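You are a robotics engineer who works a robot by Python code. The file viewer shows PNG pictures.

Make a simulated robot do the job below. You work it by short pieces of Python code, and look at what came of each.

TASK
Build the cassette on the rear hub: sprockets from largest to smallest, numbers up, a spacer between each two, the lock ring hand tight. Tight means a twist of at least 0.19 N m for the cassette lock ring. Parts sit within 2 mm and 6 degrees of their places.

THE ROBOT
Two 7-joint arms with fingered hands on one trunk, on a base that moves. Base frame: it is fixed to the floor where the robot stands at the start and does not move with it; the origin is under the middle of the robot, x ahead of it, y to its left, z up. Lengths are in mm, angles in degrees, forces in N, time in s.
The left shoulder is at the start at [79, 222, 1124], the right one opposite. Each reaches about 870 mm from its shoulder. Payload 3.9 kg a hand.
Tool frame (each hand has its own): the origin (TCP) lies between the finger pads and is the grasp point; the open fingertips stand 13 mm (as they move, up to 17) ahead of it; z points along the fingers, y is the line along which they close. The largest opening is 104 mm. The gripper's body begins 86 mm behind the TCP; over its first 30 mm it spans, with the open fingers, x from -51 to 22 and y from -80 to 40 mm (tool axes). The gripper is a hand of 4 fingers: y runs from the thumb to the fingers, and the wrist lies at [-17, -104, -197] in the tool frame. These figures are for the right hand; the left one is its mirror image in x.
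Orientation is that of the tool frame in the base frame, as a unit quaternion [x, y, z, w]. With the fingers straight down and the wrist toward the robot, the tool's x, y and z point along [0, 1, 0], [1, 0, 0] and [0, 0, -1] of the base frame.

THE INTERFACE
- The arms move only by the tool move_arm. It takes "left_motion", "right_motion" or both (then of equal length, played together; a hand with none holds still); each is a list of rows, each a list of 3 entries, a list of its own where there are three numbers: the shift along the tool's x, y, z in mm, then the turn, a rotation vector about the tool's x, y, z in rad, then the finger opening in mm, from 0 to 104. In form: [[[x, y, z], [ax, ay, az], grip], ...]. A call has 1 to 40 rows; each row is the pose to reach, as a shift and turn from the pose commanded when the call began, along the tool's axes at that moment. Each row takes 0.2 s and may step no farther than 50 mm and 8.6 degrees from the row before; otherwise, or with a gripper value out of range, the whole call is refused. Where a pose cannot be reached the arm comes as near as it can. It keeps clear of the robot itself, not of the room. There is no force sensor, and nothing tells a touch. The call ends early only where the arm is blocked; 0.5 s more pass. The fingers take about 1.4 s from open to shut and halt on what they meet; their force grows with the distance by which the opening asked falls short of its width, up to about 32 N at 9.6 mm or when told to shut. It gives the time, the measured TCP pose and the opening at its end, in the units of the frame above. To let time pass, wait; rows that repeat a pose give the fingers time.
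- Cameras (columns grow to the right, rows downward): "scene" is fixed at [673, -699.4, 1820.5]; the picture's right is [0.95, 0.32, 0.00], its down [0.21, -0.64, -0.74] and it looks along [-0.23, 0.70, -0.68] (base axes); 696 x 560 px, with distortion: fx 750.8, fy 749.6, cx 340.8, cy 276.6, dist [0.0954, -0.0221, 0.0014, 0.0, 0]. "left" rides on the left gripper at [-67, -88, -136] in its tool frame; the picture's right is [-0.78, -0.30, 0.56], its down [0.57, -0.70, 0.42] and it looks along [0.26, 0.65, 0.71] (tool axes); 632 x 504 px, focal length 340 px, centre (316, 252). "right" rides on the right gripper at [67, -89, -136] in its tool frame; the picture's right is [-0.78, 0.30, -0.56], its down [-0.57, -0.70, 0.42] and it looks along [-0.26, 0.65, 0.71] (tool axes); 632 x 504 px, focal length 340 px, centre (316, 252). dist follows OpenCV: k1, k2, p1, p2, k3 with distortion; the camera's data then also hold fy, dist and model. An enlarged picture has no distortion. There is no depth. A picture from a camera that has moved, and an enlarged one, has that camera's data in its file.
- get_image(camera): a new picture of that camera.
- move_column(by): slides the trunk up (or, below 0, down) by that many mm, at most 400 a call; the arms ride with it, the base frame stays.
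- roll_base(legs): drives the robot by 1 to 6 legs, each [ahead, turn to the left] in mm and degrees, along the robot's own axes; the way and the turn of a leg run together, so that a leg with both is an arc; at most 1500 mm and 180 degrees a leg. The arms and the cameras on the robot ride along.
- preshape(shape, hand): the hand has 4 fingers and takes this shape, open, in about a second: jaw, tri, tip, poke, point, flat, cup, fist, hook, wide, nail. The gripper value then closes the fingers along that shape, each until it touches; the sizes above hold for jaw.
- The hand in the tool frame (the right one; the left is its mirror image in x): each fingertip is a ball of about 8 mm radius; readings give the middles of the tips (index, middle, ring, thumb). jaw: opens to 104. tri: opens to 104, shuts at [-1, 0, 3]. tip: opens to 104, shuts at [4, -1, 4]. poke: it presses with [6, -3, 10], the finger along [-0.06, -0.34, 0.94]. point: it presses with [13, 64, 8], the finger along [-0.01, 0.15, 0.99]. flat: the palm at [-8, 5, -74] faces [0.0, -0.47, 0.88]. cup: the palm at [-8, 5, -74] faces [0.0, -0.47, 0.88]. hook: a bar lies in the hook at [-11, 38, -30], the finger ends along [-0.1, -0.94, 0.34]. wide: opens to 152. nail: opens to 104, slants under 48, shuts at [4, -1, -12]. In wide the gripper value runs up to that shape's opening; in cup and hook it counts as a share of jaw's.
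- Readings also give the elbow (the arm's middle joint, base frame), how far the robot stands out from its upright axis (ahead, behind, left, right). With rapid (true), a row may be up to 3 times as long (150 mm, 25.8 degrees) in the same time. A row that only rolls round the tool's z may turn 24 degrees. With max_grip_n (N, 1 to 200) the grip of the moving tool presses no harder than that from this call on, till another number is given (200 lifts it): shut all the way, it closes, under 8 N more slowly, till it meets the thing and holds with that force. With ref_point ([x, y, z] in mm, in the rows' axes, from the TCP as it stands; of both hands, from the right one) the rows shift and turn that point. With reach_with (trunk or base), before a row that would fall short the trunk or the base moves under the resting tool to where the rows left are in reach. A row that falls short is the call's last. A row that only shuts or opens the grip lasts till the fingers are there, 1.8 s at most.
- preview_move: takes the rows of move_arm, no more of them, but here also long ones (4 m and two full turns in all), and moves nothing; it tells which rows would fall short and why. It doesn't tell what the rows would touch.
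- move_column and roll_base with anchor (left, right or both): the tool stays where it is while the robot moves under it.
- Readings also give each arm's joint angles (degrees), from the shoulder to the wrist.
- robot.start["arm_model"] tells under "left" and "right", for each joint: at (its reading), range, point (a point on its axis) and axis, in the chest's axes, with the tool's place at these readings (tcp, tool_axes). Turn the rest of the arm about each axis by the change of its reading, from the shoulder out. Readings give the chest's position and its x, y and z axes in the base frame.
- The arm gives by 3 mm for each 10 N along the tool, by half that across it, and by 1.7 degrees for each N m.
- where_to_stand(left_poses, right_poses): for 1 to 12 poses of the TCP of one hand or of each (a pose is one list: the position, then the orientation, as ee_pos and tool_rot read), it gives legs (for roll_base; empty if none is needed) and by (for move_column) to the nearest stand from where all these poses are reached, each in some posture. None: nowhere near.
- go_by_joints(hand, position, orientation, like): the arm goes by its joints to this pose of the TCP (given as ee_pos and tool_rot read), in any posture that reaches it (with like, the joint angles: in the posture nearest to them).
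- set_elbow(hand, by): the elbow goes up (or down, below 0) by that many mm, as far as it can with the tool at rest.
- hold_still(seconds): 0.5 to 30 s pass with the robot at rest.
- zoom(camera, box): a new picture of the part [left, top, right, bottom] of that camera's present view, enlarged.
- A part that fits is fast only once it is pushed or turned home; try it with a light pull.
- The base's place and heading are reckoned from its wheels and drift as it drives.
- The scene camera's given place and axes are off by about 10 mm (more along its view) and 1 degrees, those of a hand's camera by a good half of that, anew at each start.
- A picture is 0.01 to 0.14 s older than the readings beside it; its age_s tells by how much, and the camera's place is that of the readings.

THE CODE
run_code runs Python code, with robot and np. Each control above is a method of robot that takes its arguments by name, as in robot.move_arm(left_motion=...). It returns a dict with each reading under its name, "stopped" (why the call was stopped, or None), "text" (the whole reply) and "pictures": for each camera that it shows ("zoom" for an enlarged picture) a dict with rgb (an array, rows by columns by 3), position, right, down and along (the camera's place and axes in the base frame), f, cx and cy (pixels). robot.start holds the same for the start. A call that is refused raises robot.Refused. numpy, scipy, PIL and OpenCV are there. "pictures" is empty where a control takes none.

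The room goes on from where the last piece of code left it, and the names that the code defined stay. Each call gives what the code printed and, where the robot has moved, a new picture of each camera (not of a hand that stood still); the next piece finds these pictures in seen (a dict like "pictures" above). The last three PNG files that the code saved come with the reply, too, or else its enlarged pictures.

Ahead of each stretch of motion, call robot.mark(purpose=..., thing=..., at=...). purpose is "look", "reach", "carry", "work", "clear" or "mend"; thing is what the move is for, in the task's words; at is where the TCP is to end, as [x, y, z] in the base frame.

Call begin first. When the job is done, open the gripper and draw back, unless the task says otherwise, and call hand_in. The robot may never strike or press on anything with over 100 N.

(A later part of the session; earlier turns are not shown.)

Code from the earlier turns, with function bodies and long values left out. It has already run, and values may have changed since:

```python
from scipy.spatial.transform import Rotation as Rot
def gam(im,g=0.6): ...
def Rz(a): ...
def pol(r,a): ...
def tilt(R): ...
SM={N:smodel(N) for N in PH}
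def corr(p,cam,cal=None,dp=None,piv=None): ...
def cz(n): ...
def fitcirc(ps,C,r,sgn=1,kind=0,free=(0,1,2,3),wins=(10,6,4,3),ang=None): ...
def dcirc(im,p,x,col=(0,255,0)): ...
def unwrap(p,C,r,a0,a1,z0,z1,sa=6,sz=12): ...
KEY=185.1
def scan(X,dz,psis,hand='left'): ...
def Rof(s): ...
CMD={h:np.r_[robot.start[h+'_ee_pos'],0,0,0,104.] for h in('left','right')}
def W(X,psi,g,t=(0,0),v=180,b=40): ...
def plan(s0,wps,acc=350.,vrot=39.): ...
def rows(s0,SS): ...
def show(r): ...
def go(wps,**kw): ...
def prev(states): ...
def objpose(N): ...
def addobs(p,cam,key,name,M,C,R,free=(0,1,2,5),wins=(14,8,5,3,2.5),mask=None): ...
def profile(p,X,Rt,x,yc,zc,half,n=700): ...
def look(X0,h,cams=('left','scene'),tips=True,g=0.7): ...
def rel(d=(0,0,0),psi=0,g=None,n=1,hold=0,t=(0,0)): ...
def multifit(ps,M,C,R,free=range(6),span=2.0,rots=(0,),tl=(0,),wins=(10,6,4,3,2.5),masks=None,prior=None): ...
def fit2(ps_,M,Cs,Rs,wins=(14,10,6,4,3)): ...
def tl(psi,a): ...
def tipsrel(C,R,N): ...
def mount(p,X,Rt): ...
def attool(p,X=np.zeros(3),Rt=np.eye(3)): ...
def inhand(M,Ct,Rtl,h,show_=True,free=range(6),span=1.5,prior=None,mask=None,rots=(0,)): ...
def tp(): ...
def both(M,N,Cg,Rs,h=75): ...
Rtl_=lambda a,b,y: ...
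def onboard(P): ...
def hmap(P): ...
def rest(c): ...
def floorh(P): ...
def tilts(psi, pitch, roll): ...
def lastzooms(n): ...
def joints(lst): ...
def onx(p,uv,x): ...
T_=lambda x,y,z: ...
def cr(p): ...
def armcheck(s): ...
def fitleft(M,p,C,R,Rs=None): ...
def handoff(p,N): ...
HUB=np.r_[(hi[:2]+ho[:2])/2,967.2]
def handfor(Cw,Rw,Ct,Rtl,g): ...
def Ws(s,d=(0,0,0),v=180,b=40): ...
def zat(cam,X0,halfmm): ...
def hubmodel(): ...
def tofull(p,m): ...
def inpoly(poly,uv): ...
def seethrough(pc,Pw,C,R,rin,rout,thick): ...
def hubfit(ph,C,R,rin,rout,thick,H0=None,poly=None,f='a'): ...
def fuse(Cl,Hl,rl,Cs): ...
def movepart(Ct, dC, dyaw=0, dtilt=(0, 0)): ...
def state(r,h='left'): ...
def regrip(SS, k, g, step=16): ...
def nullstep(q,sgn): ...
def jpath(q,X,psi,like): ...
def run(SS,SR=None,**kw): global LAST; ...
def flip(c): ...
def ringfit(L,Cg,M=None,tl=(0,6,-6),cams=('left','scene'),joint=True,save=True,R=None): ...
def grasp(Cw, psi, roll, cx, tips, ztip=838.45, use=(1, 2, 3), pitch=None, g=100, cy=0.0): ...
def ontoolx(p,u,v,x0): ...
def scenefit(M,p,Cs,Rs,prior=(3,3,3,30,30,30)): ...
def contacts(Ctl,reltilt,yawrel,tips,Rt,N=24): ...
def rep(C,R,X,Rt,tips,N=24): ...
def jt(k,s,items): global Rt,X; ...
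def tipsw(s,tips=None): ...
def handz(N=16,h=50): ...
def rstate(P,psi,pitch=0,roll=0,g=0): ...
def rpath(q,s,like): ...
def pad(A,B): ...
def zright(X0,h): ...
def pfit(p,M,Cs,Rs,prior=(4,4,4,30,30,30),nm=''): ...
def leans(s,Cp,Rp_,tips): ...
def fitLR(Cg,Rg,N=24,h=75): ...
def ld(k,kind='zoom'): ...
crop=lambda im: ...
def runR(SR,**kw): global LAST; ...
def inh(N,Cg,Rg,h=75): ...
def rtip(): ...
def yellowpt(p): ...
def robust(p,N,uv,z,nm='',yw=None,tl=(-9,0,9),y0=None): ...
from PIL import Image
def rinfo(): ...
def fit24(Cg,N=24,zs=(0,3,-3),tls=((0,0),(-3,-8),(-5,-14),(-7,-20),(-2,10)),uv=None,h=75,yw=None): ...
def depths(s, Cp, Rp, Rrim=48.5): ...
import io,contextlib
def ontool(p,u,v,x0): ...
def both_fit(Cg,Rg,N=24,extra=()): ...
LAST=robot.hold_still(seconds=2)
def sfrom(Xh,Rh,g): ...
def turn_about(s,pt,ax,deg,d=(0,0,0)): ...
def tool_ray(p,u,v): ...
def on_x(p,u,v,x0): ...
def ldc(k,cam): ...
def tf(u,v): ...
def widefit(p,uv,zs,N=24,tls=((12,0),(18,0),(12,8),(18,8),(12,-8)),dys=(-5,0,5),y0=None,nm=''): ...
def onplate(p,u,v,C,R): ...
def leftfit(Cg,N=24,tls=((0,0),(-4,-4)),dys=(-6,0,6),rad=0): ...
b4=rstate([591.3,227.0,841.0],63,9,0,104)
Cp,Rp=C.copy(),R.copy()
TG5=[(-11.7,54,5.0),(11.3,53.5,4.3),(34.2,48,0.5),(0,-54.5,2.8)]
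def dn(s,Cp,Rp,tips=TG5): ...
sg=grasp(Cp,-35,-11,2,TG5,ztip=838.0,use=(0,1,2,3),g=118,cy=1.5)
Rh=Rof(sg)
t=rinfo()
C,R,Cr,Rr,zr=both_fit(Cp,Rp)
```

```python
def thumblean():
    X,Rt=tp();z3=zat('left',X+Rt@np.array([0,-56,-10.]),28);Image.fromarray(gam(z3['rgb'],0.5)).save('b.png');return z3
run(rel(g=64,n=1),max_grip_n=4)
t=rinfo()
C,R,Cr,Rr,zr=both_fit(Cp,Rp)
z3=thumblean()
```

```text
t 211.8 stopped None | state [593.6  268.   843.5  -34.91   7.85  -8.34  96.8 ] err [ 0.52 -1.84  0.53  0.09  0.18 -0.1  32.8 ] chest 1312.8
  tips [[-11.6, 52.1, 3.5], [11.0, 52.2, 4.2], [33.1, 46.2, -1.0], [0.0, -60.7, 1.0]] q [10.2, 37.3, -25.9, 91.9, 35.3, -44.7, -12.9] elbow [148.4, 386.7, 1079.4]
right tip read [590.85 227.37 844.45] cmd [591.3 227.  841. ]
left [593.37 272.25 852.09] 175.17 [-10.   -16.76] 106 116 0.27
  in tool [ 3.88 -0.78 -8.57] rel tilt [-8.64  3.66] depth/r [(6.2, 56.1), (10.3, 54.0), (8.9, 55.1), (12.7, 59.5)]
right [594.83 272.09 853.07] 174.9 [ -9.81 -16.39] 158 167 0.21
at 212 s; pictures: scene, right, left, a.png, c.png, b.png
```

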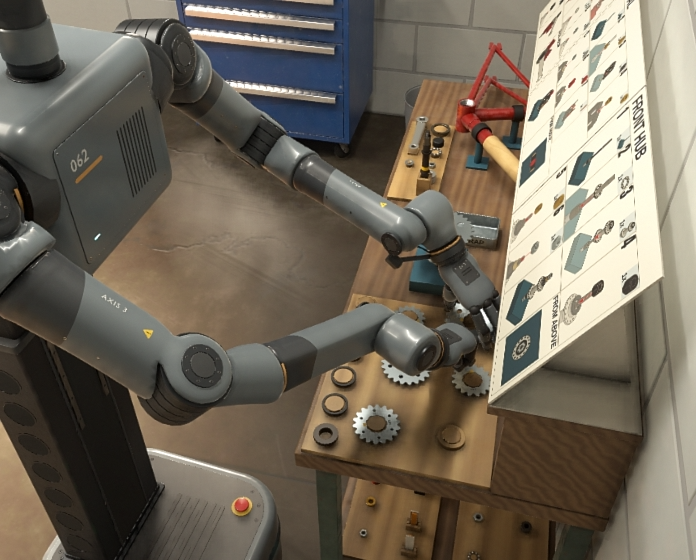

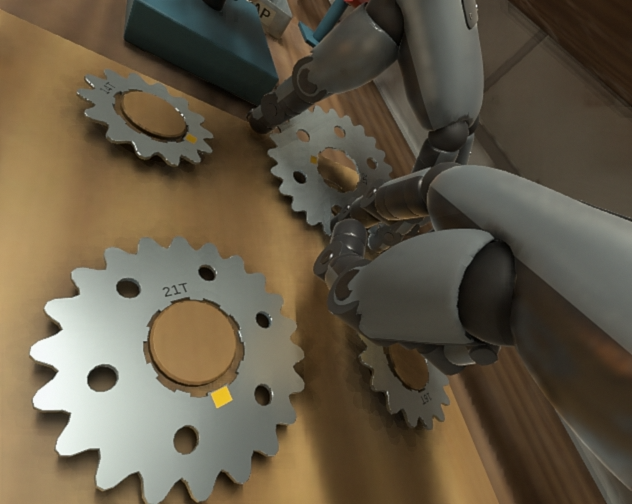

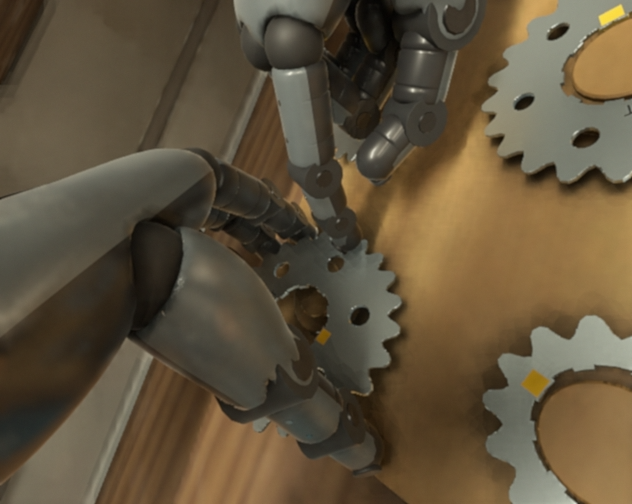

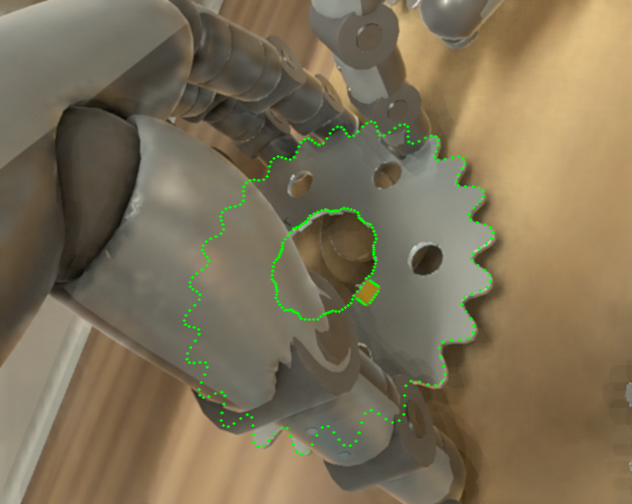

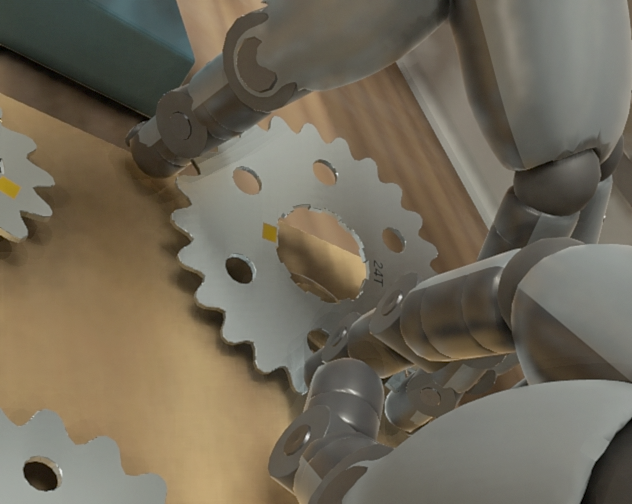

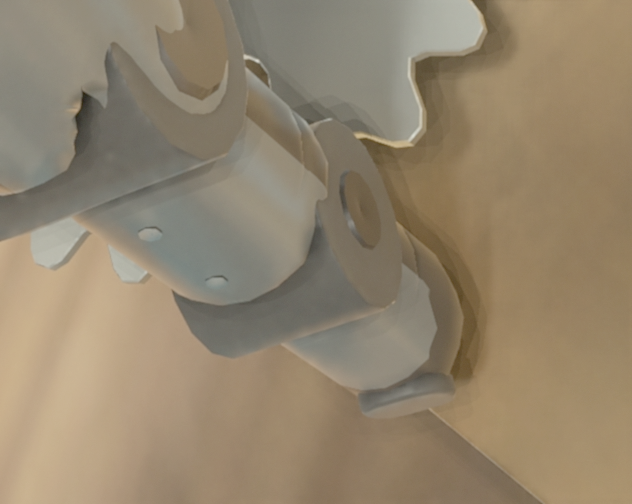

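```python
def lean(z3,ip,nl):
    a=on_x(z3,*ip,-12.3);b=on_x(z3,*nl,-0.3);print('IP',a,'nail',b,'lean',(np.degrees(np.arctan2(-(b-a)[1],(b-a)[2]))-16).round(1))
lean(z3,(360,208),(408,394))
X,Rt=tp();z2=zright(X+Rt@np.array([0,-56,-8.]),24);Image.fromarray(gam(z2['rgb'],0.55)).save('a.png')
zs=zat('scene',X+Rt@np.array([0,-50,-8.]),40);Image.fromarray(gam(zs['rgb'],0.55)).save('b.png')
print(tipsw(CMD['left']))
```

```text
IP [-12.3 -55.1 -20.3] nail [ -0.3 -68.5   0.8] lean 16.4
[[629.61 230.92 839.44]
 [642.45 249.18 843.07]
 [649.18 269.77 852.14]
 [543.68 304.95 839.51]]
at 212 s; pictures: a.png, b.png
```

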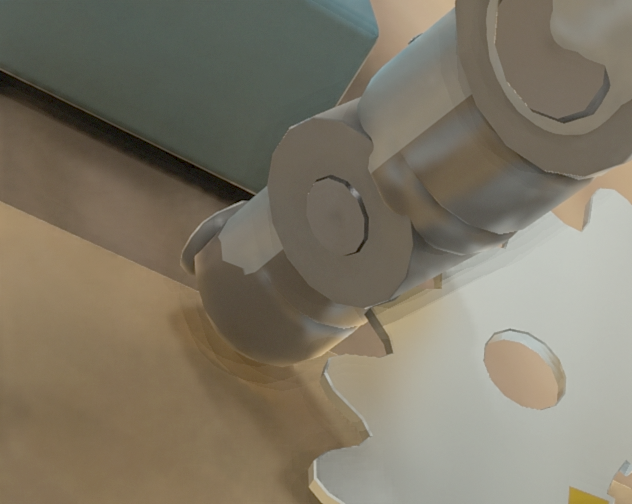

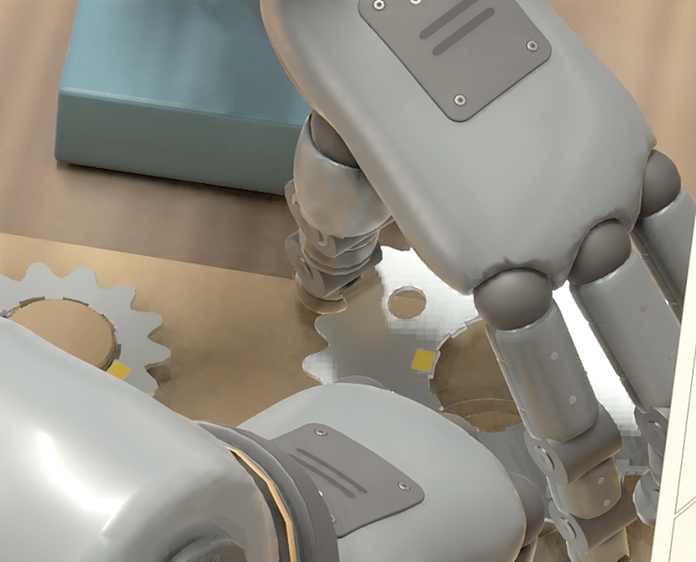

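```python
run(rel(g=40,n=1),max_grip_n=16)
t=rinfo()
C,R,Cr,Rr,zr=both_fit(C,R)
z3=thumblean()
```

```text
t 212.7 stopped None | state [592.7  268.4  842.9  -34.91   7.89  -8.18  92.9 ] err [-0.38 -1.44 -0.07  0.09  0.23  0.05 52.9 ] chest 1312.8
  tips [[-9.7, 50.3, 3.1], [11.8, 48.8, 3.7], [32.4, 42.6, 0.2], [1.6, -56.3, 2.7]] q [10.3, 37.3, -25.9, 91.8, 35.3, -44.7, -12.8] elbow [148.4, 386.7, 1079.4]
right tip read [590.96 227.67 844.44] cmd [591.3 227.  841. ]
left [593.9  272.89 853.26] 173.25 [-12.13 -17.17] 96 108 0.29
  in tool [ 4.91 -0.69 -9.56] rel tilt [-10.31   1.98] depth/r [(8.0, 53.9), (12.6, 50.2), (13.0, 50.5), (13.4, 55.4)]
right [595.85 272.46 854.2 ] 172.91 [-12.19 -16.87] 158 167 0.18
at 213 s; pictures: scene, right, left, a.png, c.png, b.png
```

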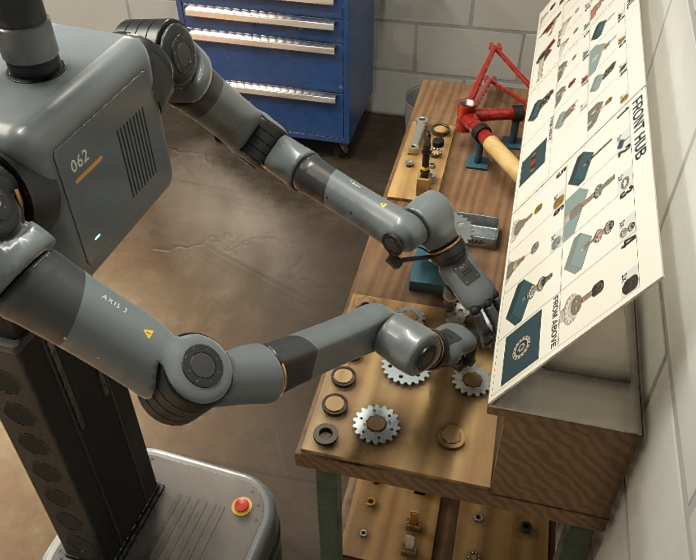

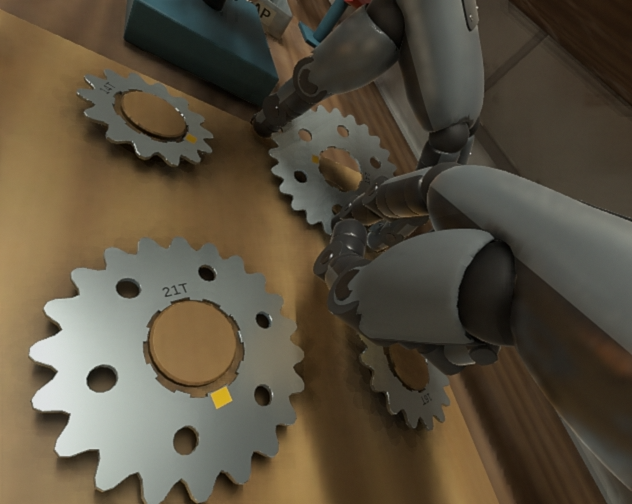

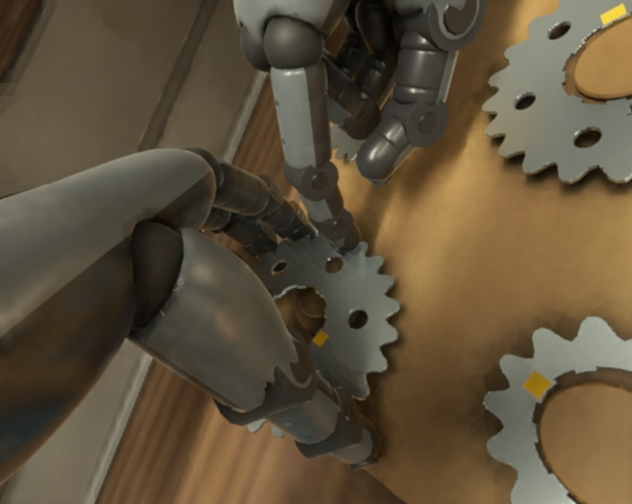

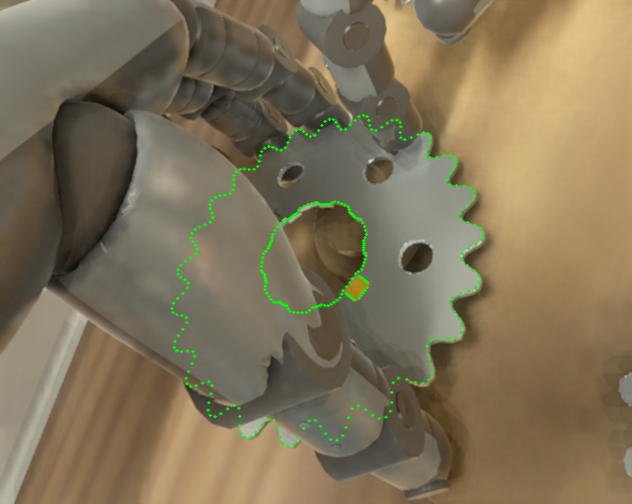

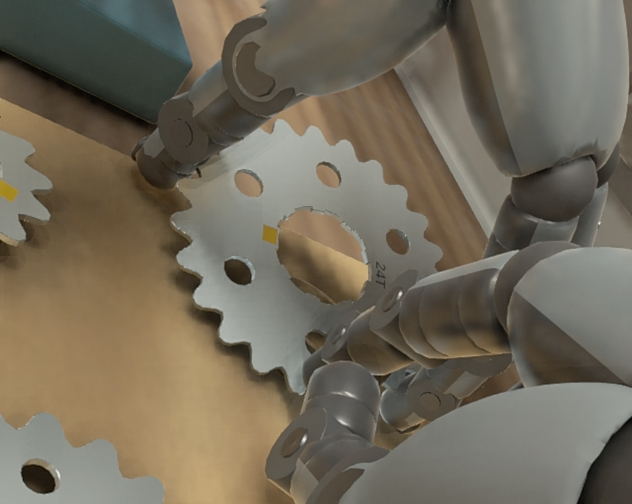

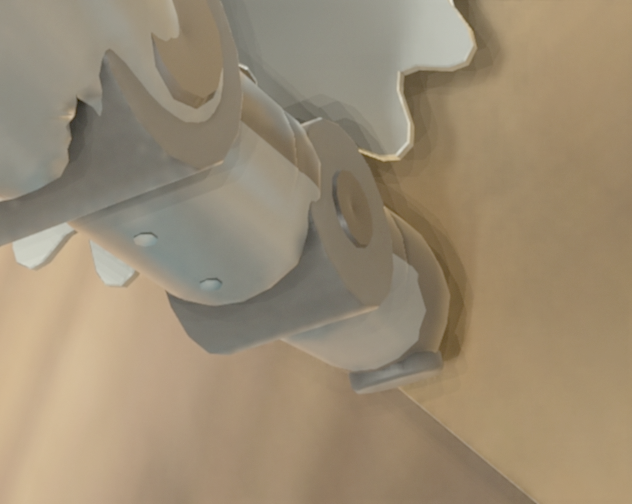

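```python
def lean(z3,ip,nl):
    tx=LAST['left_fingertips'][3][0];a=on_x(z3,*ip,-12.3+tx*0.75);b=on_x(z3,*nl,-0.3+tx);print('IP',a,'nail',b,'lean',(np.degrees(np.arctan2(-(b-a)[1],(b-a)[2]))-16).round(1))
lean(z3,(353,207),(397,373))
X,Rt=tp();pz=corr(zr,'right');print('IP by right cam',ontool(pz,183,133,-11),'tip',ontool(pz,160,165,1.6))
print(tipsw(CMD['left']))
```

```text
IP [-11.1 -54.4 -19.2] nail [  1.3 -65.9   3.2] lean 11.2
IP by right cam [-11.   -51.68 -21.31] tip [  1.6  -56.73   2.68]
[[629.15 233.44 840.13]
 [640.05 251.72 843.58]
 [646.02 271.44 850.69]
 [548.41 303.93 838.33]]
at 213 s; pictures: none, as the robot has not moved
```

```python
run(rel(g=20,n=1),max_grip_n=26)
t=rinfo()
C,R,Cr,Rr,zr=both_fit(C,R)
z3=thumblean()
```

```text
t 213.4 stopped None | state [592.7  268.5  842.7  -34.91   7.89  -8.18  91.4 ] err [-0.38 -1.34 -0.27  0.09  0.23  0.05 71.4 ] chest 1312.8
  tips [[-9.7, 50.3, 3.1], [11.4, 47.9, 4.4], [33.3, 39.3, 0.0], [1.3, -55.8, 1.8]] q [10.3, 37.3, -25.9, 91.8, 35.4, -44.8, -12.9] elbow [148.4, 386.7, 1079.4]
right tip read [589.74 227.95 844.37] cmd [591.3 227.  841. ]
left [594.44 272.26 854.54] 171.69 [-15.16 -17.8 ] 108 113 0.27
  in tool [  4.95   0.16 -10.82] rel tilt [-12.71  -0.17] depth/r [(10.5, 53.0), (16.4, 47.8), (17.0, 46.5), (11.3, 56.4)]
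right [594.59 272.15 855.32] 171.47 [-14.92 -17.55] 158 173 0.18
at 213 s; pictures: scene, a.png, c.png, b.png
```

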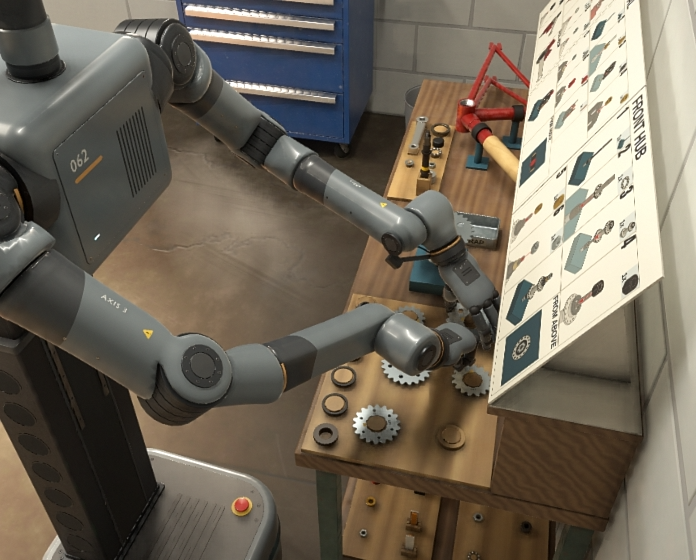

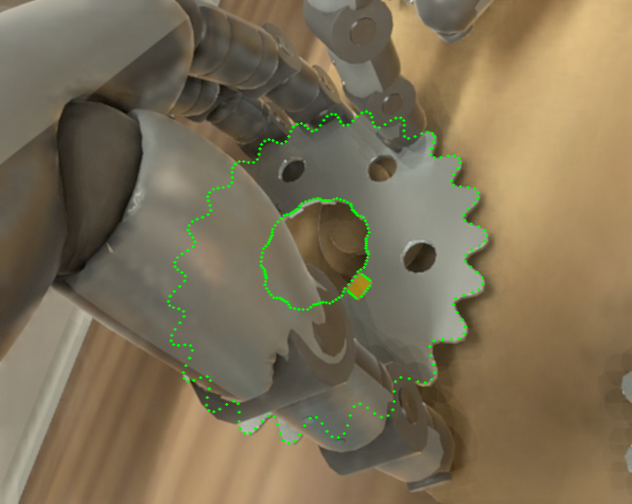

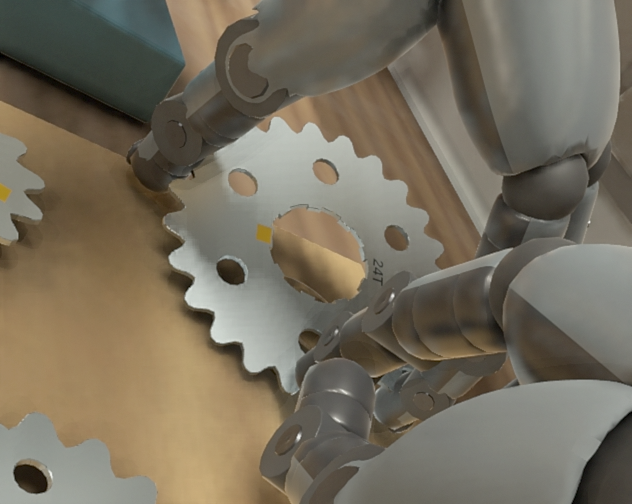

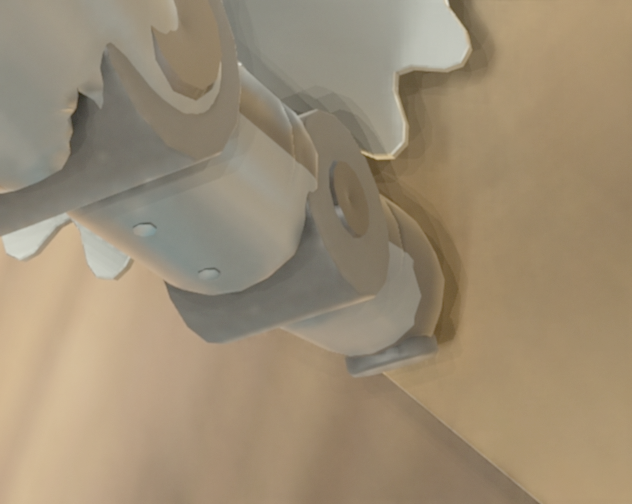

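```python
run(rel(g=120,n=1))
t=rinfo()
C,R,Cr,Rr,zr=both_fit(np.array([595,272,853.]),Rtl_(-10.5,-18,172.5))
z3=thumblean()
```

```text
t 214.9 stopped None | state [593.   270.1  844.2  -34.91   7.85  -8.34 121.8 ] err [-0.08  0.26  1.23  0.09  0.18 -0.1   1.8 ] chest 1312.8
  tips [[-13.3, 67.3, -2.6], [10.4, 69.2, -0.6], [36.1, 67.8, -4.0], [-0.3, -70.5, -4.3]] q [10.2, 37.4, -25.8, 91.9, 35.4, -44.6, -13.0] elbow [147.4, 387.0, 1084.9]
right tip read [589.9  228.56 842.71] cmd [591.3 227.  841. ]
left [592.16 271.32 853.88] 175.65 [ -9.75 -18.92] 114 124 0.22
  in tool [  2.8   -1.16 -10.63] rel tilt [-10.37   5.08] depth/r [(-1.1, 70.8), (5.0, 71.3), (6.4, 76.6), (11.8, 68.7)]
right [593.77 273.88 854.64] 175.46 [ -9.78 -18.22] 167 175 0.16
at 215 s; pictures: scene, left, a.png, c.png, b.png
```

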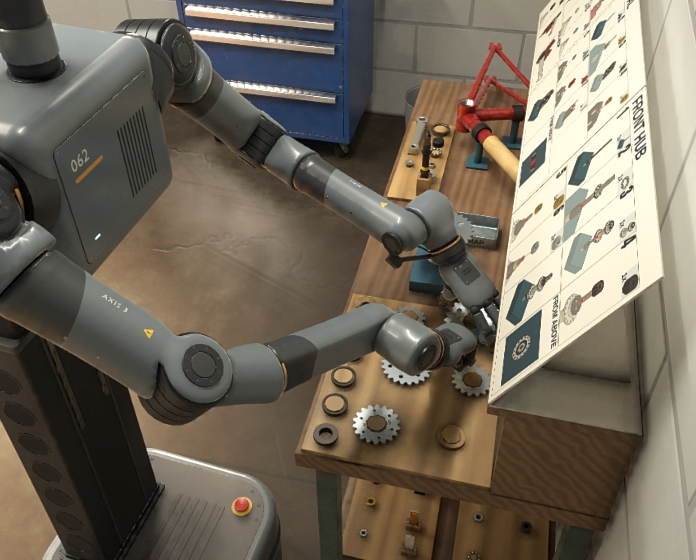

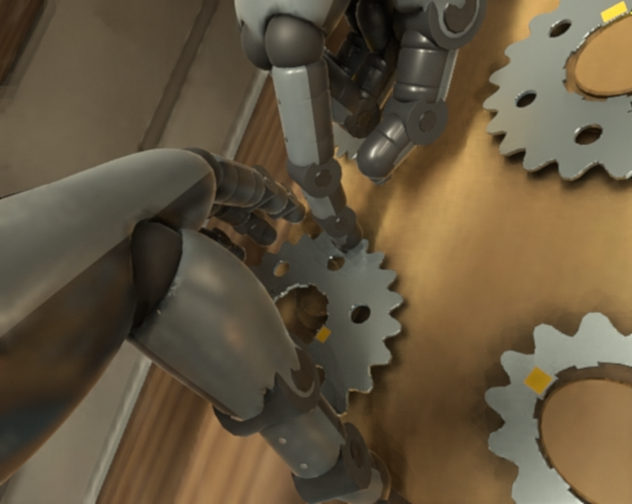

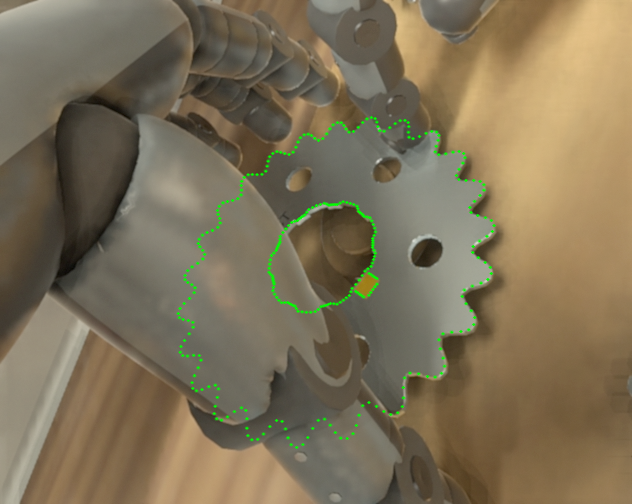

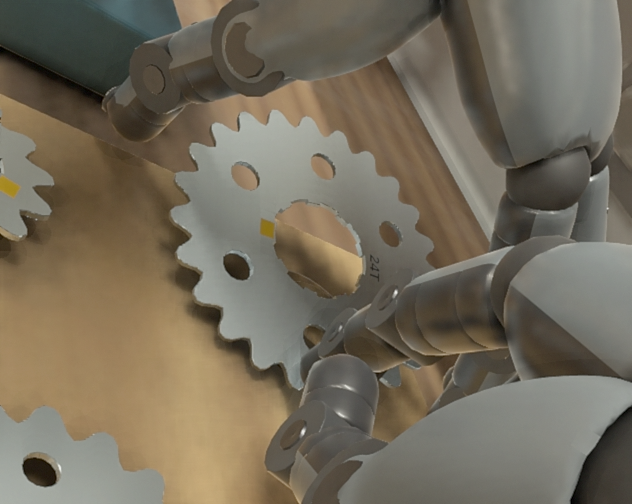

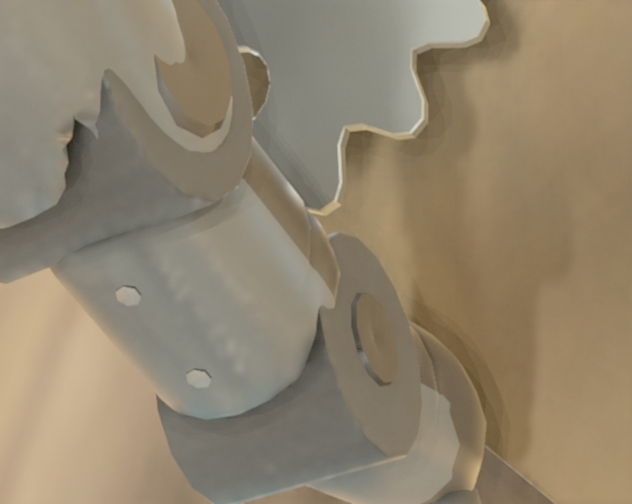

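```python
ip=on_x(z3,377,338,-12.5);tp_=np.array(LAST['left_fingertips'][3]);print(ip,tp_,np.degrees(np.arctan2(ip[1]-tp_[1],tp_[2]-ip[2])))
Cp=np.array([592.3,272.0,853.6]);Rp=R.copy()
TG6=[(-11.3,44.5,5.8),(11,43.5,5),(33.3,36,1),(0,-66,-1.8)]
for psi in(-32,-35,-38):
  for roll in(-7,-11):
        with contextlib.redirect_stdout(io.StringIO()): s=grasp(Cp,psi,roll,2,TG6,ztip=838.0,use=(0,1,2,3),g=140,cy=-12)
        Rh=Rof(s);print(psi,roll,s.round(1),'depths',dn(s,Cp,Rp,TG6),'Ct',(Rh.T@(Cp-s[:3])).round(1),'rel',np.degrees((Rh.T@Rp[:,2])[:2]).round(1),tipsw(s,TG6)[3].round(1))
```

```text
[-12.5 -67.4 -26.9] [ -0.3 -70.5  -4.3] 7.8104144035006975
-32 -7 [601.4 263.9 841.6 -32.    3.5  -7.7 140. ] depths [7.9, 13.0, 15.6, 15.4] Ct [  3.6 -11.  -12.6] rel [-14.6   6.2] [545.5 298.9 838. ]
-32 -11 [601.3 263.8 842.  -32.    6.7 -10.1 140. ] depths [8.1, 11.6, 12.7, 15.4] Ct [  4.5 -11.  -12. ] rel [-10.7   6.5] [545.5 298.9 838. ]
-35 -7 [600.9 263.4 841.6 -35.    3.1  -7.8 140. ] depths [6.9, 11.9, 14.6, 16.4] Ct [  3.6 -11.  -12.6] rel [-14.5   7.3] [547.  301.3 838. ]
-35 -11 [600.9 263.3 842.  -35.    6.1 -10.4 140. ] depths [7.0, 10.5, 11.7, 16.4] Ct [  4.5 -11.  -12. ] rel [-10.6   7.6] [547.  301.3 838. ]
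-38 -7 [600.5 263.  841.6 -38.    2.7  -8.  140. ] depths [5.8, 10.8, 13.6, 17.5] Ct [  3.6 -11.  -12.6] rel [-14.3   8.4] [548.6 303.6 838. ]
-38 -11 [600.4 262.9 842.  -38.    5.6 -10.7 140. ] depths [6.0, 9.4, 10.7, 17.5] Ct [  4.5 -11.  -12. ] rel [-10.4   8.7] [548.6 303.6 838. ]
at 215 s; pictures: none, as the robot has not moved
```

```python
sg=grasp(Cp,-34,-11,2,TG6,ztip=838.2,use=(0,1,2,3),g=134,cy=-12)
robot.mark(purpose='reach',thing='24T sprocket',at=sg[:3].tolist())
SL=regrip(plan(CMD['left'],[Ws(np.r_[CMD['left'][:6],134],v=60,b=3),Ws(sg,v=40)]),0,134,step=60)
SR=plan(CMD['right'],[Ws(CMD['right'],(0,0,-1.5),v=15)])
SL,SR=pad(SL,SR);run(SL,SR)
run(rel(g=64,n=1),max_grip_n=4)
t=rinfo()
C,R,Cr,Rr,zr=both_fit(Cp,Rp)
X,Rt=tp();z3=zat('left',X+Rt@np.array([0,-61,-10.]),28);Image.fromarray(gam(z3['rgb'],0.5)).save('b.png')
```

```text
pitch 5.0 tips z [838.2  843.15 850.66 838.21] r [58.3 56.4 56.5 53.9]
t 215.9 stopped None | state [600.9  265.4  841.5  -33.98   6.16 -10.12 135.  ] err [-0.11  1.94 -0.67  0.02 -0.16  0.18  1.  ] chest 1312.8
  tips [[-13.6, 73.4, -7.3], [10.4, 75.2, -4.5], [36.3, 74.7, -9.4], [-0.1, -75.4, -7.4]] q [10.2, 36.0, -25.4, 90.7, 34.8, -41.8, -12.7] elbow [150.1, 382.4, 1078.5]
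t 218.0 stopped None | state [601.3  264.9  841.7  -33.98   6.32 -10.16 101.7 ] err [ 0.29  1.44 -0.47  0.02 -0.01  0.13 37.7 ] chest 1312.8
  tips [[-11.8, 46.3, 3.7], [10.6, 45.2, 4.0], [32.8, 42.0, 0.4], [0.9, -69.3, -2.8]] q [10.2, 36.0, -25.4, 90.6, 34.8, -41.8, -12.7] elbow [147.6, 379.2, 1078.9]
right tip read [588.74 225.95 842.95] cmd [591.3 227.  839.5]
left [594.71 270.39 852.93] 171.88 [ -9.88 -18.61] 99 109 0.27
  in tool [  4.29  -8.17 -10.88] rel tilt [-10.51   6.89] depth/r [(4.7, 58.5), (9.3, 55.0), (10.2, 57.9), (14.6, 60.0)]
right [594.89 272.2  854.98] 171.79 [-10.04 -18.42] 152 168 0.21
at 218 s; pictures: scene, right, left, a.png, c.png, b.png
```

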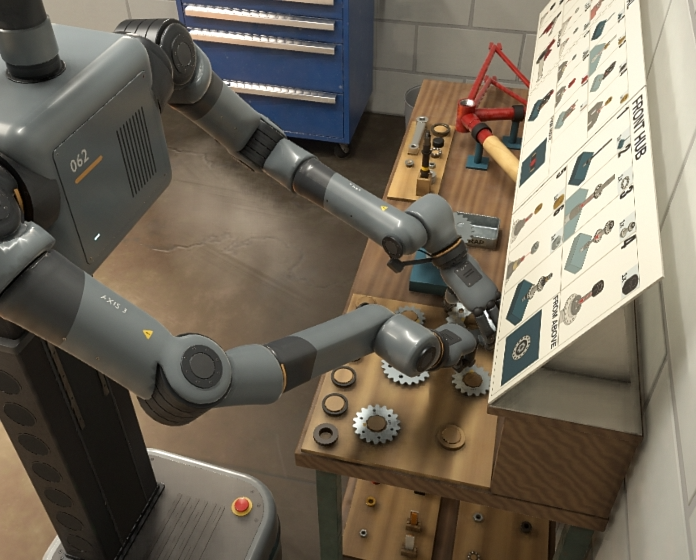

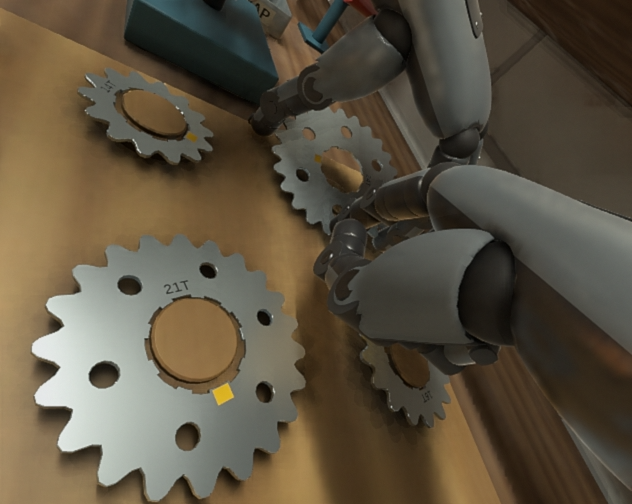

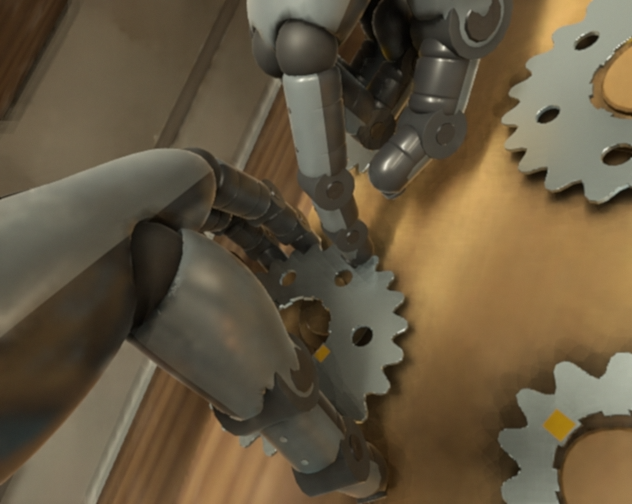

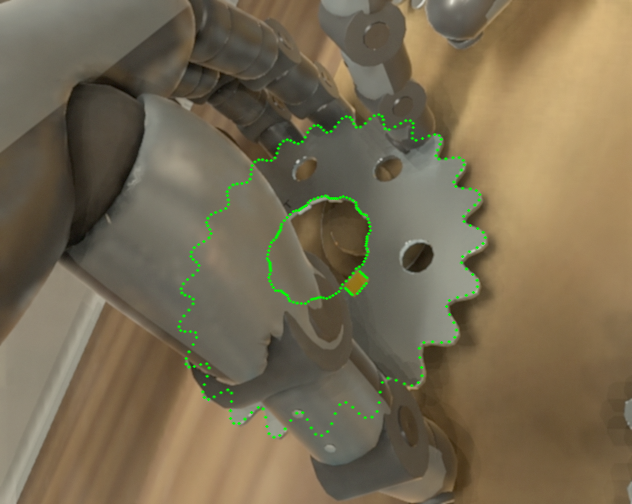

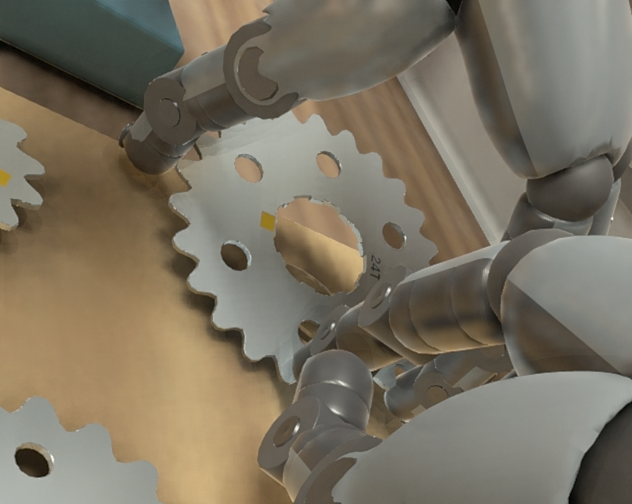

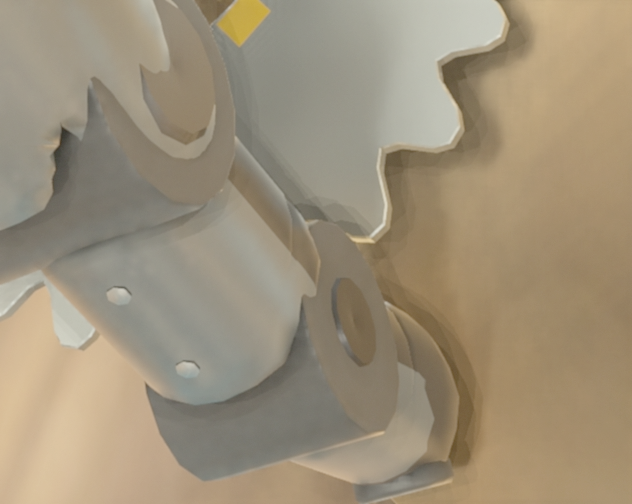

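```python
ip=on_x(z3,353,322,-11.6);tp_=np.array(LAST['left_fingertips'][3]);print('lean',ip,np.degrees(np.arctan2(ip[1]-tp_[1],tp_[2]-ip[2])))
SL=rel(g=40,n=1,hold=1);SR=plan(CMD['right'],[Ws(CMD['right'],(0,0,3),v=15)])
SL,SR=pad(SL,SR);run(SL,SR,max_grip_n=14)
t=rinfo()
C,R,Cr,Rr,zr=both_fit(C,R)
X,Rt=tp();z3=zat('left',X+Rt@np.array([0,-61,-10.]),28);Image.fromarray(gam(z3['rgb'],0.5)).save('b.png')
```

```text
lean [-11.6 -65.4 -25.1] 9.920012962402028
t 219.3 stopped None | state [600.9  263.7  843.2  -33.98   6.57 -10.16  89.9 ] err [-0.11  0.24  1.03  0.02  0.25  0.14 49.9 ] chest 1312.8
  tips [[-11.8, 46.3, 3.7], [11.2, 40.7, 3.8], [33.4, 36.6, 0.1], [0.6, -59.9, -0.6]] q [10.2, 36.0, -25.5, 90.9, 34.4, -42.2, -12.5] elbow [148.9, 380.6, 1078.8]
right tip read [589.07 227.08 843.88] cmd [591.3 227.  842.5]
left [596.9  268.21 855.48] 169.42 [-14.59 -21.06] 103 114 0.3
  in tool [  4.23  -4.96 -13.19] rel tilt [-15.25   4.09] depth/r [(8.3, 55.7), (14.9, 46.9), (17.6, 49.5), (15.1, 54.4)]
right [597.7  269.37 856.42] 169.21 [-14.56 -20.88] 157 169 0.18
at 219 s; pictures: scene, left, a.png, c.png, b.png
```

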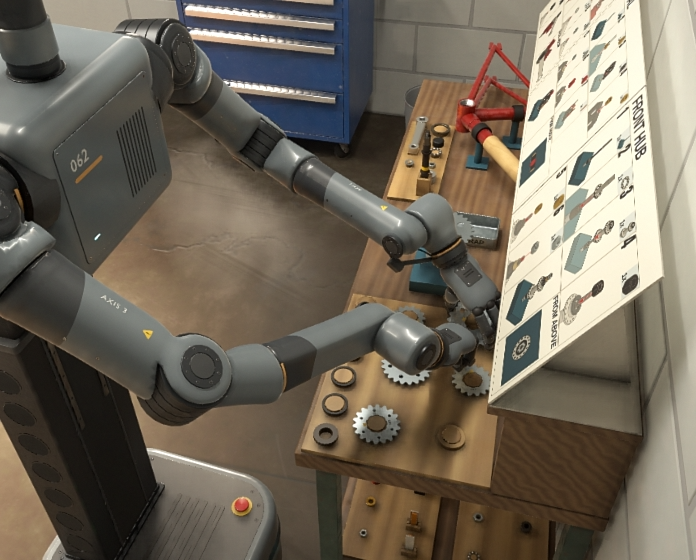

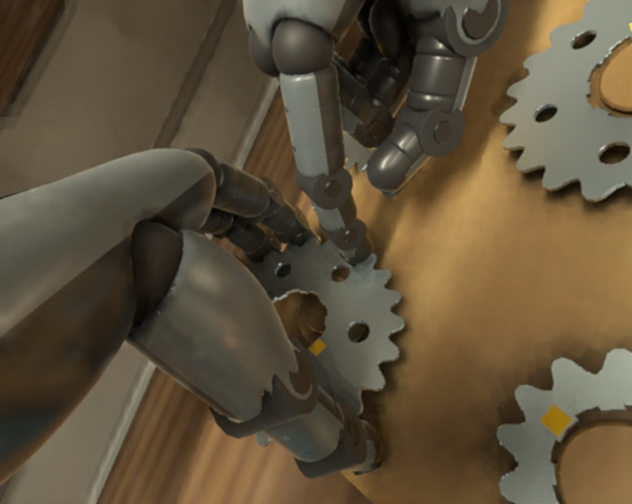

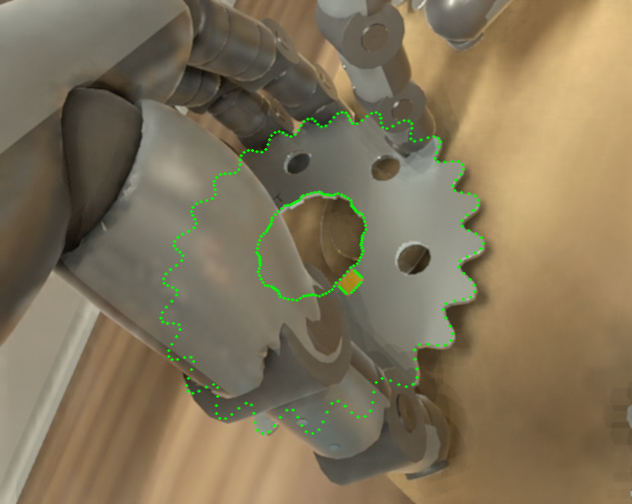

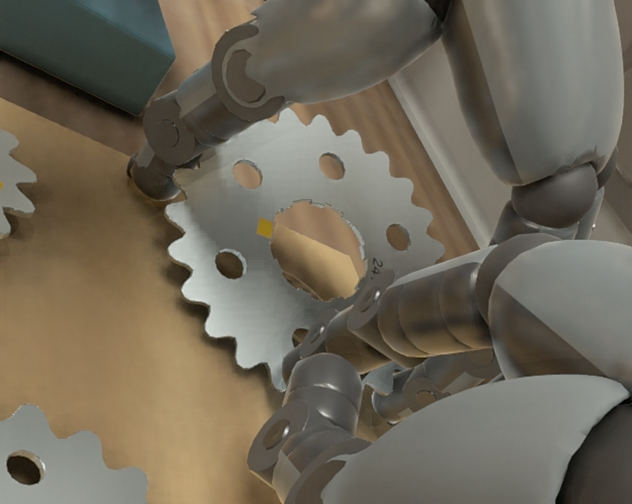

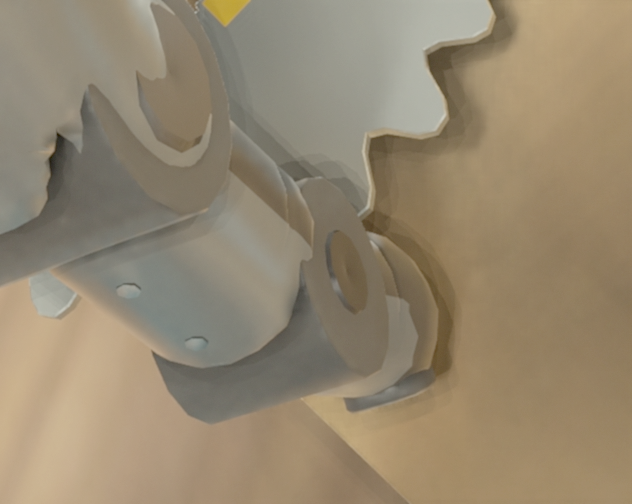

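```python
sr=CMD['right'].copy();sr[:3]+=[-12,-30,22]
SR=plan(CMD['right'],[Ws(CMD['right'],(-1,-4,4),v=60,b=3),Ws(sr,v=100)])
SL=np.r_[np.repeat(CMD['left'][None],2,0),plan(CMD['left'],[Ws(CMD['left'],(0,0,8),v=25)])]
SL,SR=pad(SL,SR)
robot.mark(purpose='carry',thing='24T sprocket',at=SL[-1][:3].tolist())
run(SL,SR)
C,R,Cr,Rr,zr=both_fit(C+[0,0,8],R,extra=((7,0),(7,7),(-7,7)))
```

```text
t 221.3 stopped None | state [600.9  264.5  849.8  -33.83   6.49 -10.46  90.3 ] err [-0.11  1.04 -0.37  0.17  0.17 -0.17 50.3 ] chest 1312.8
  tips [[-10.8, 43.9, 3.9], [11.6, 39.2, 3.8], [33.4, 36.6, 0.1], [0.6, -59.9, -0.6]] q [9.8, 36.5, -25.0, 92.5, 34.2, -43.0, -11.9] elbow [146.7, 384.8, 1079.2]
left [596.36 268.46 864.47] 168.91 [-16.71 -22.67] 117 122 0.28
  in tool [  4.37  -5.38 -14.25] rel tilt [-17.89   3.37] depth/r [(9.6, 53.8), (16.8, 45.7), (20.2, 49.0), (15.0, 54.3)]
right [597.64 269.04 865.43] 168.61 [-16.67 -22.51] 161 171 0.15
at 221 s; pictures: scene, right, left, a.png, c.png
```

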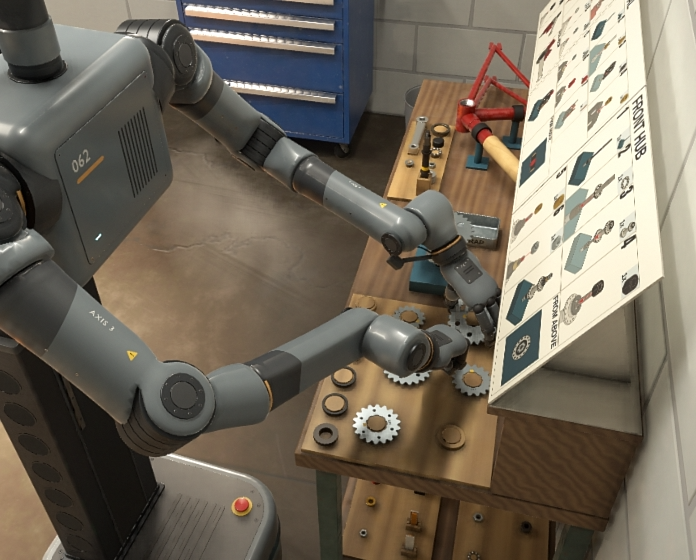

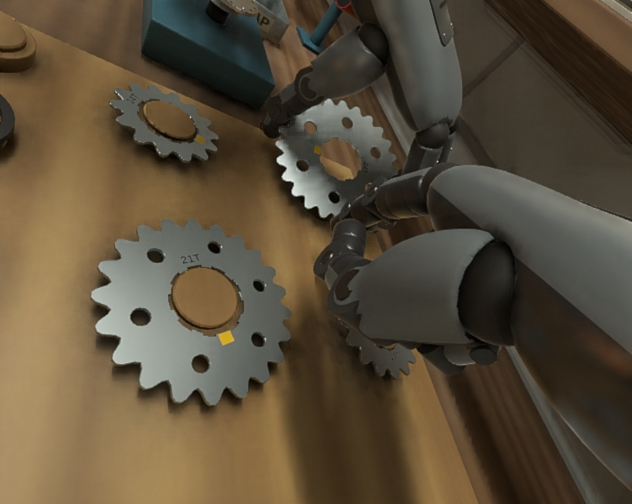

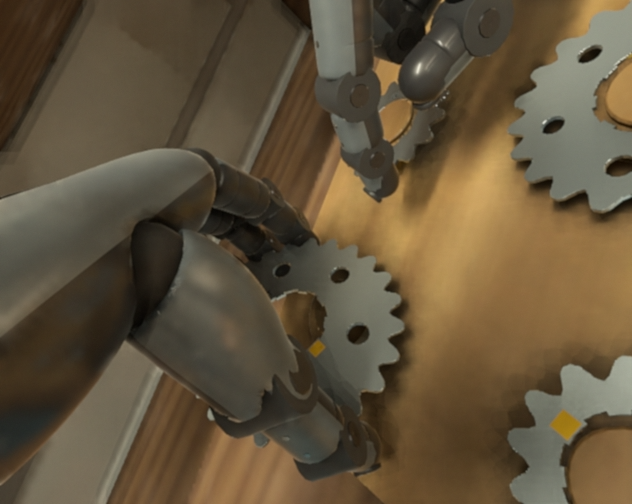

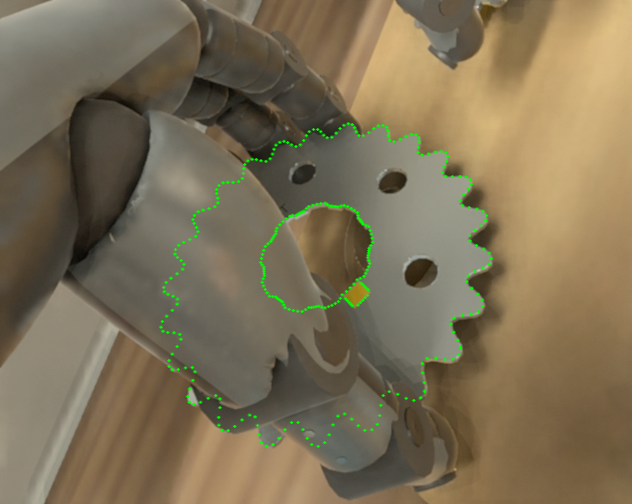

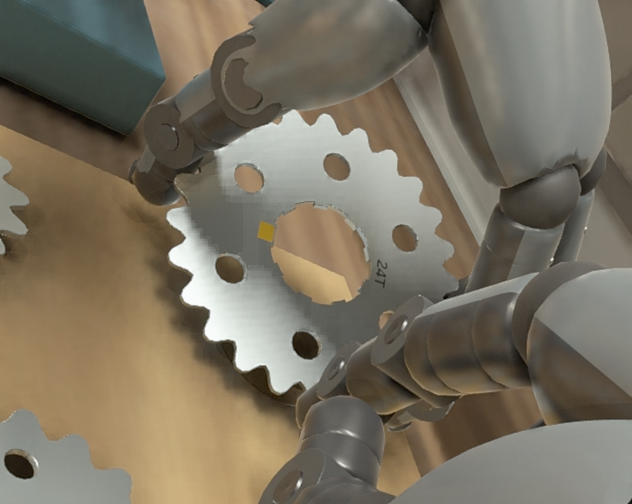

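```python
X,Rt=tp();Ct=Rt.T@(C-X);Rtl=Rt.T@R;print(Ct)
sh=handfor(HUB+[0,0,10],Rz(KEY),Ct,Rtl,40)
ex=np.r_[pol(1,sh[3]+90),0];Rw=Rot.from_rotvec(np.radians(3)*np.cross(ex,[0,0,1])).as_matrix()@Rz(KEY);print('tilt wanted',tilt(Rw))
sh=handfor(HUB+[0,0,10],Rw,Ct,Rtl,40);print(sh,tipsw(sh))
def via(Cw,f,s0,s1,Ct):
    s=s0+(s1-s0)*f;s[:3]=np.array(Cw,float)-Rof(s)@Ct;return s
s0=CMD['left'].copy()
wp=[Ws(via([570,268,895],0.15,s0,sh,Ct),v=110,b=25),Ws(via([520,278,985],0.55,s0,sh,Ct),v=150,b=35),Ws(via([504,350,1008],0.9,s0,sh,Ct),v=150,b=30),Ws(via([502,409,1005],1,s0,sh,Ct),v=130,b=12),Ws(sh,v=70)]
SL=plan(s0,wp)
sp=np.r_[400,-170,985,40,tilts(40,2,0),104]
SR=plan(CMD['right'],[Ws(CMD['right'],(-35,-70,60),v=150,b=40),Ws(sp,v=180)])
SL,SR=pad(SL,SR);print(len(SL))
for s in SL:
    T=tipsw(s);c_=s[:3]+Rof(s)@Ct;kn=s[:3]+Rof(s)@np.array([[-22,60,-80],[51,60,-80],[51,40,-120],[17,-104,-197]]).T.T[0] 
    K=s[:3]+np.array([[-22,60,-80],[51,60,-80],[51,40,-120],[17,-104,-197]])@Rof(s).T
    print(c_.round(0),'tips min z',T[:,2].min().round(0),'min r',np.hypot(*(T[:,:2]-HUB[:2]).T).min().round(0),'shelf',[(int(652.5-0.083*k[1]-k[0]),int(k[2])) for k in K[:3]])
print(robot.preview_move(left_motion=rows(CMD['left'],SL),right_motion=rows(CMD['right'],SR))['text'][:200])
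```

```text
[  4.37  -5.38 -14.25]
tilt wanted [-1.01 -2.82]
[505.1  399.35 964.94 -19.75 -15.47   1.91  40.  ] [[542.73 374.04 966.61]
 [545.78 395.91 960.56]
 [550.72 417.49 958.25]
 [448.88 419.81 961.81]]
14
[592. 268. 870.] tips min z 851.0 min r 121.0 shelf [(15, 935), (-28, 948), (-5, 985)]
[579. 268. 885.] tips min z 866.0 min r 118.0 shelf [(25, 952), (-17, 962), (4, 1000)]
[565. 269. 905.] tips min z 886.0 min r 115.0 shelf [(37, 974), (-5, 981), (16, 1019)]
[550. 272. 930.] tips min z 911.0 min r 113.0 shelf [(48, 1000), (6, 1004), (27, 1042)]
[536. 275. 955.] tips min z 936.0 min r 114.0 shelf [(58, 1027), (18, 1027), (38, 1065)]
[523. 285. 979.] tips min z 960.0 min r 109.0 shelf [(67, 1052), (29, 1048), (48, 1085)]
[513. 308. 994.] tips min z 976.0 min r 94.0 shelf [(70, 1068), (34, 1059), (53, 1097)]
[ 508.  335. 1003.] tips min z 986.0 min r 75.0 shelf [(69, 1077), (36, 1063), (53, 1101)]
[ 504.  362. 1006.] tips min z 989.0 min r 61.0 shelf [(68, 1080), (36, 1064), (53, 1101)]
[ 503.  388. 1006.] tips min z 988.0 min r 51.0 shelf [(65, 1080), (35, 1062), (51, 1099)]
[502. 408. 999.] tips min z 980.0 min r 46.0 shelf [(63, 1072), (34, 1053), (50, 1091)]
[502. 409. 984.] tips min z 966.0 min r 46.0 shelf [(63, 1058), (34, 1039), (50, 1076)]
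[502. 409. 977.] tips min z 958.0 min r 46.0 shelf [(63, 1051), (34, 1032), (50, 1069)]
[502. 409. 977.] tips min z 958.0 min r 46.0 shelf [(63, 1051), (34, 1032), (50, 1069)]
every row is in reach
left fingertips at the last pose, as now bent (base frame): [[543.0, 374.0, 967.0], [545.0, 396.0, 960.0], [551.0, 417.0, 958.0], [449.0, 419.0, 961.0]]
right fingertips at the l
at 221 s; pictures: scene
```

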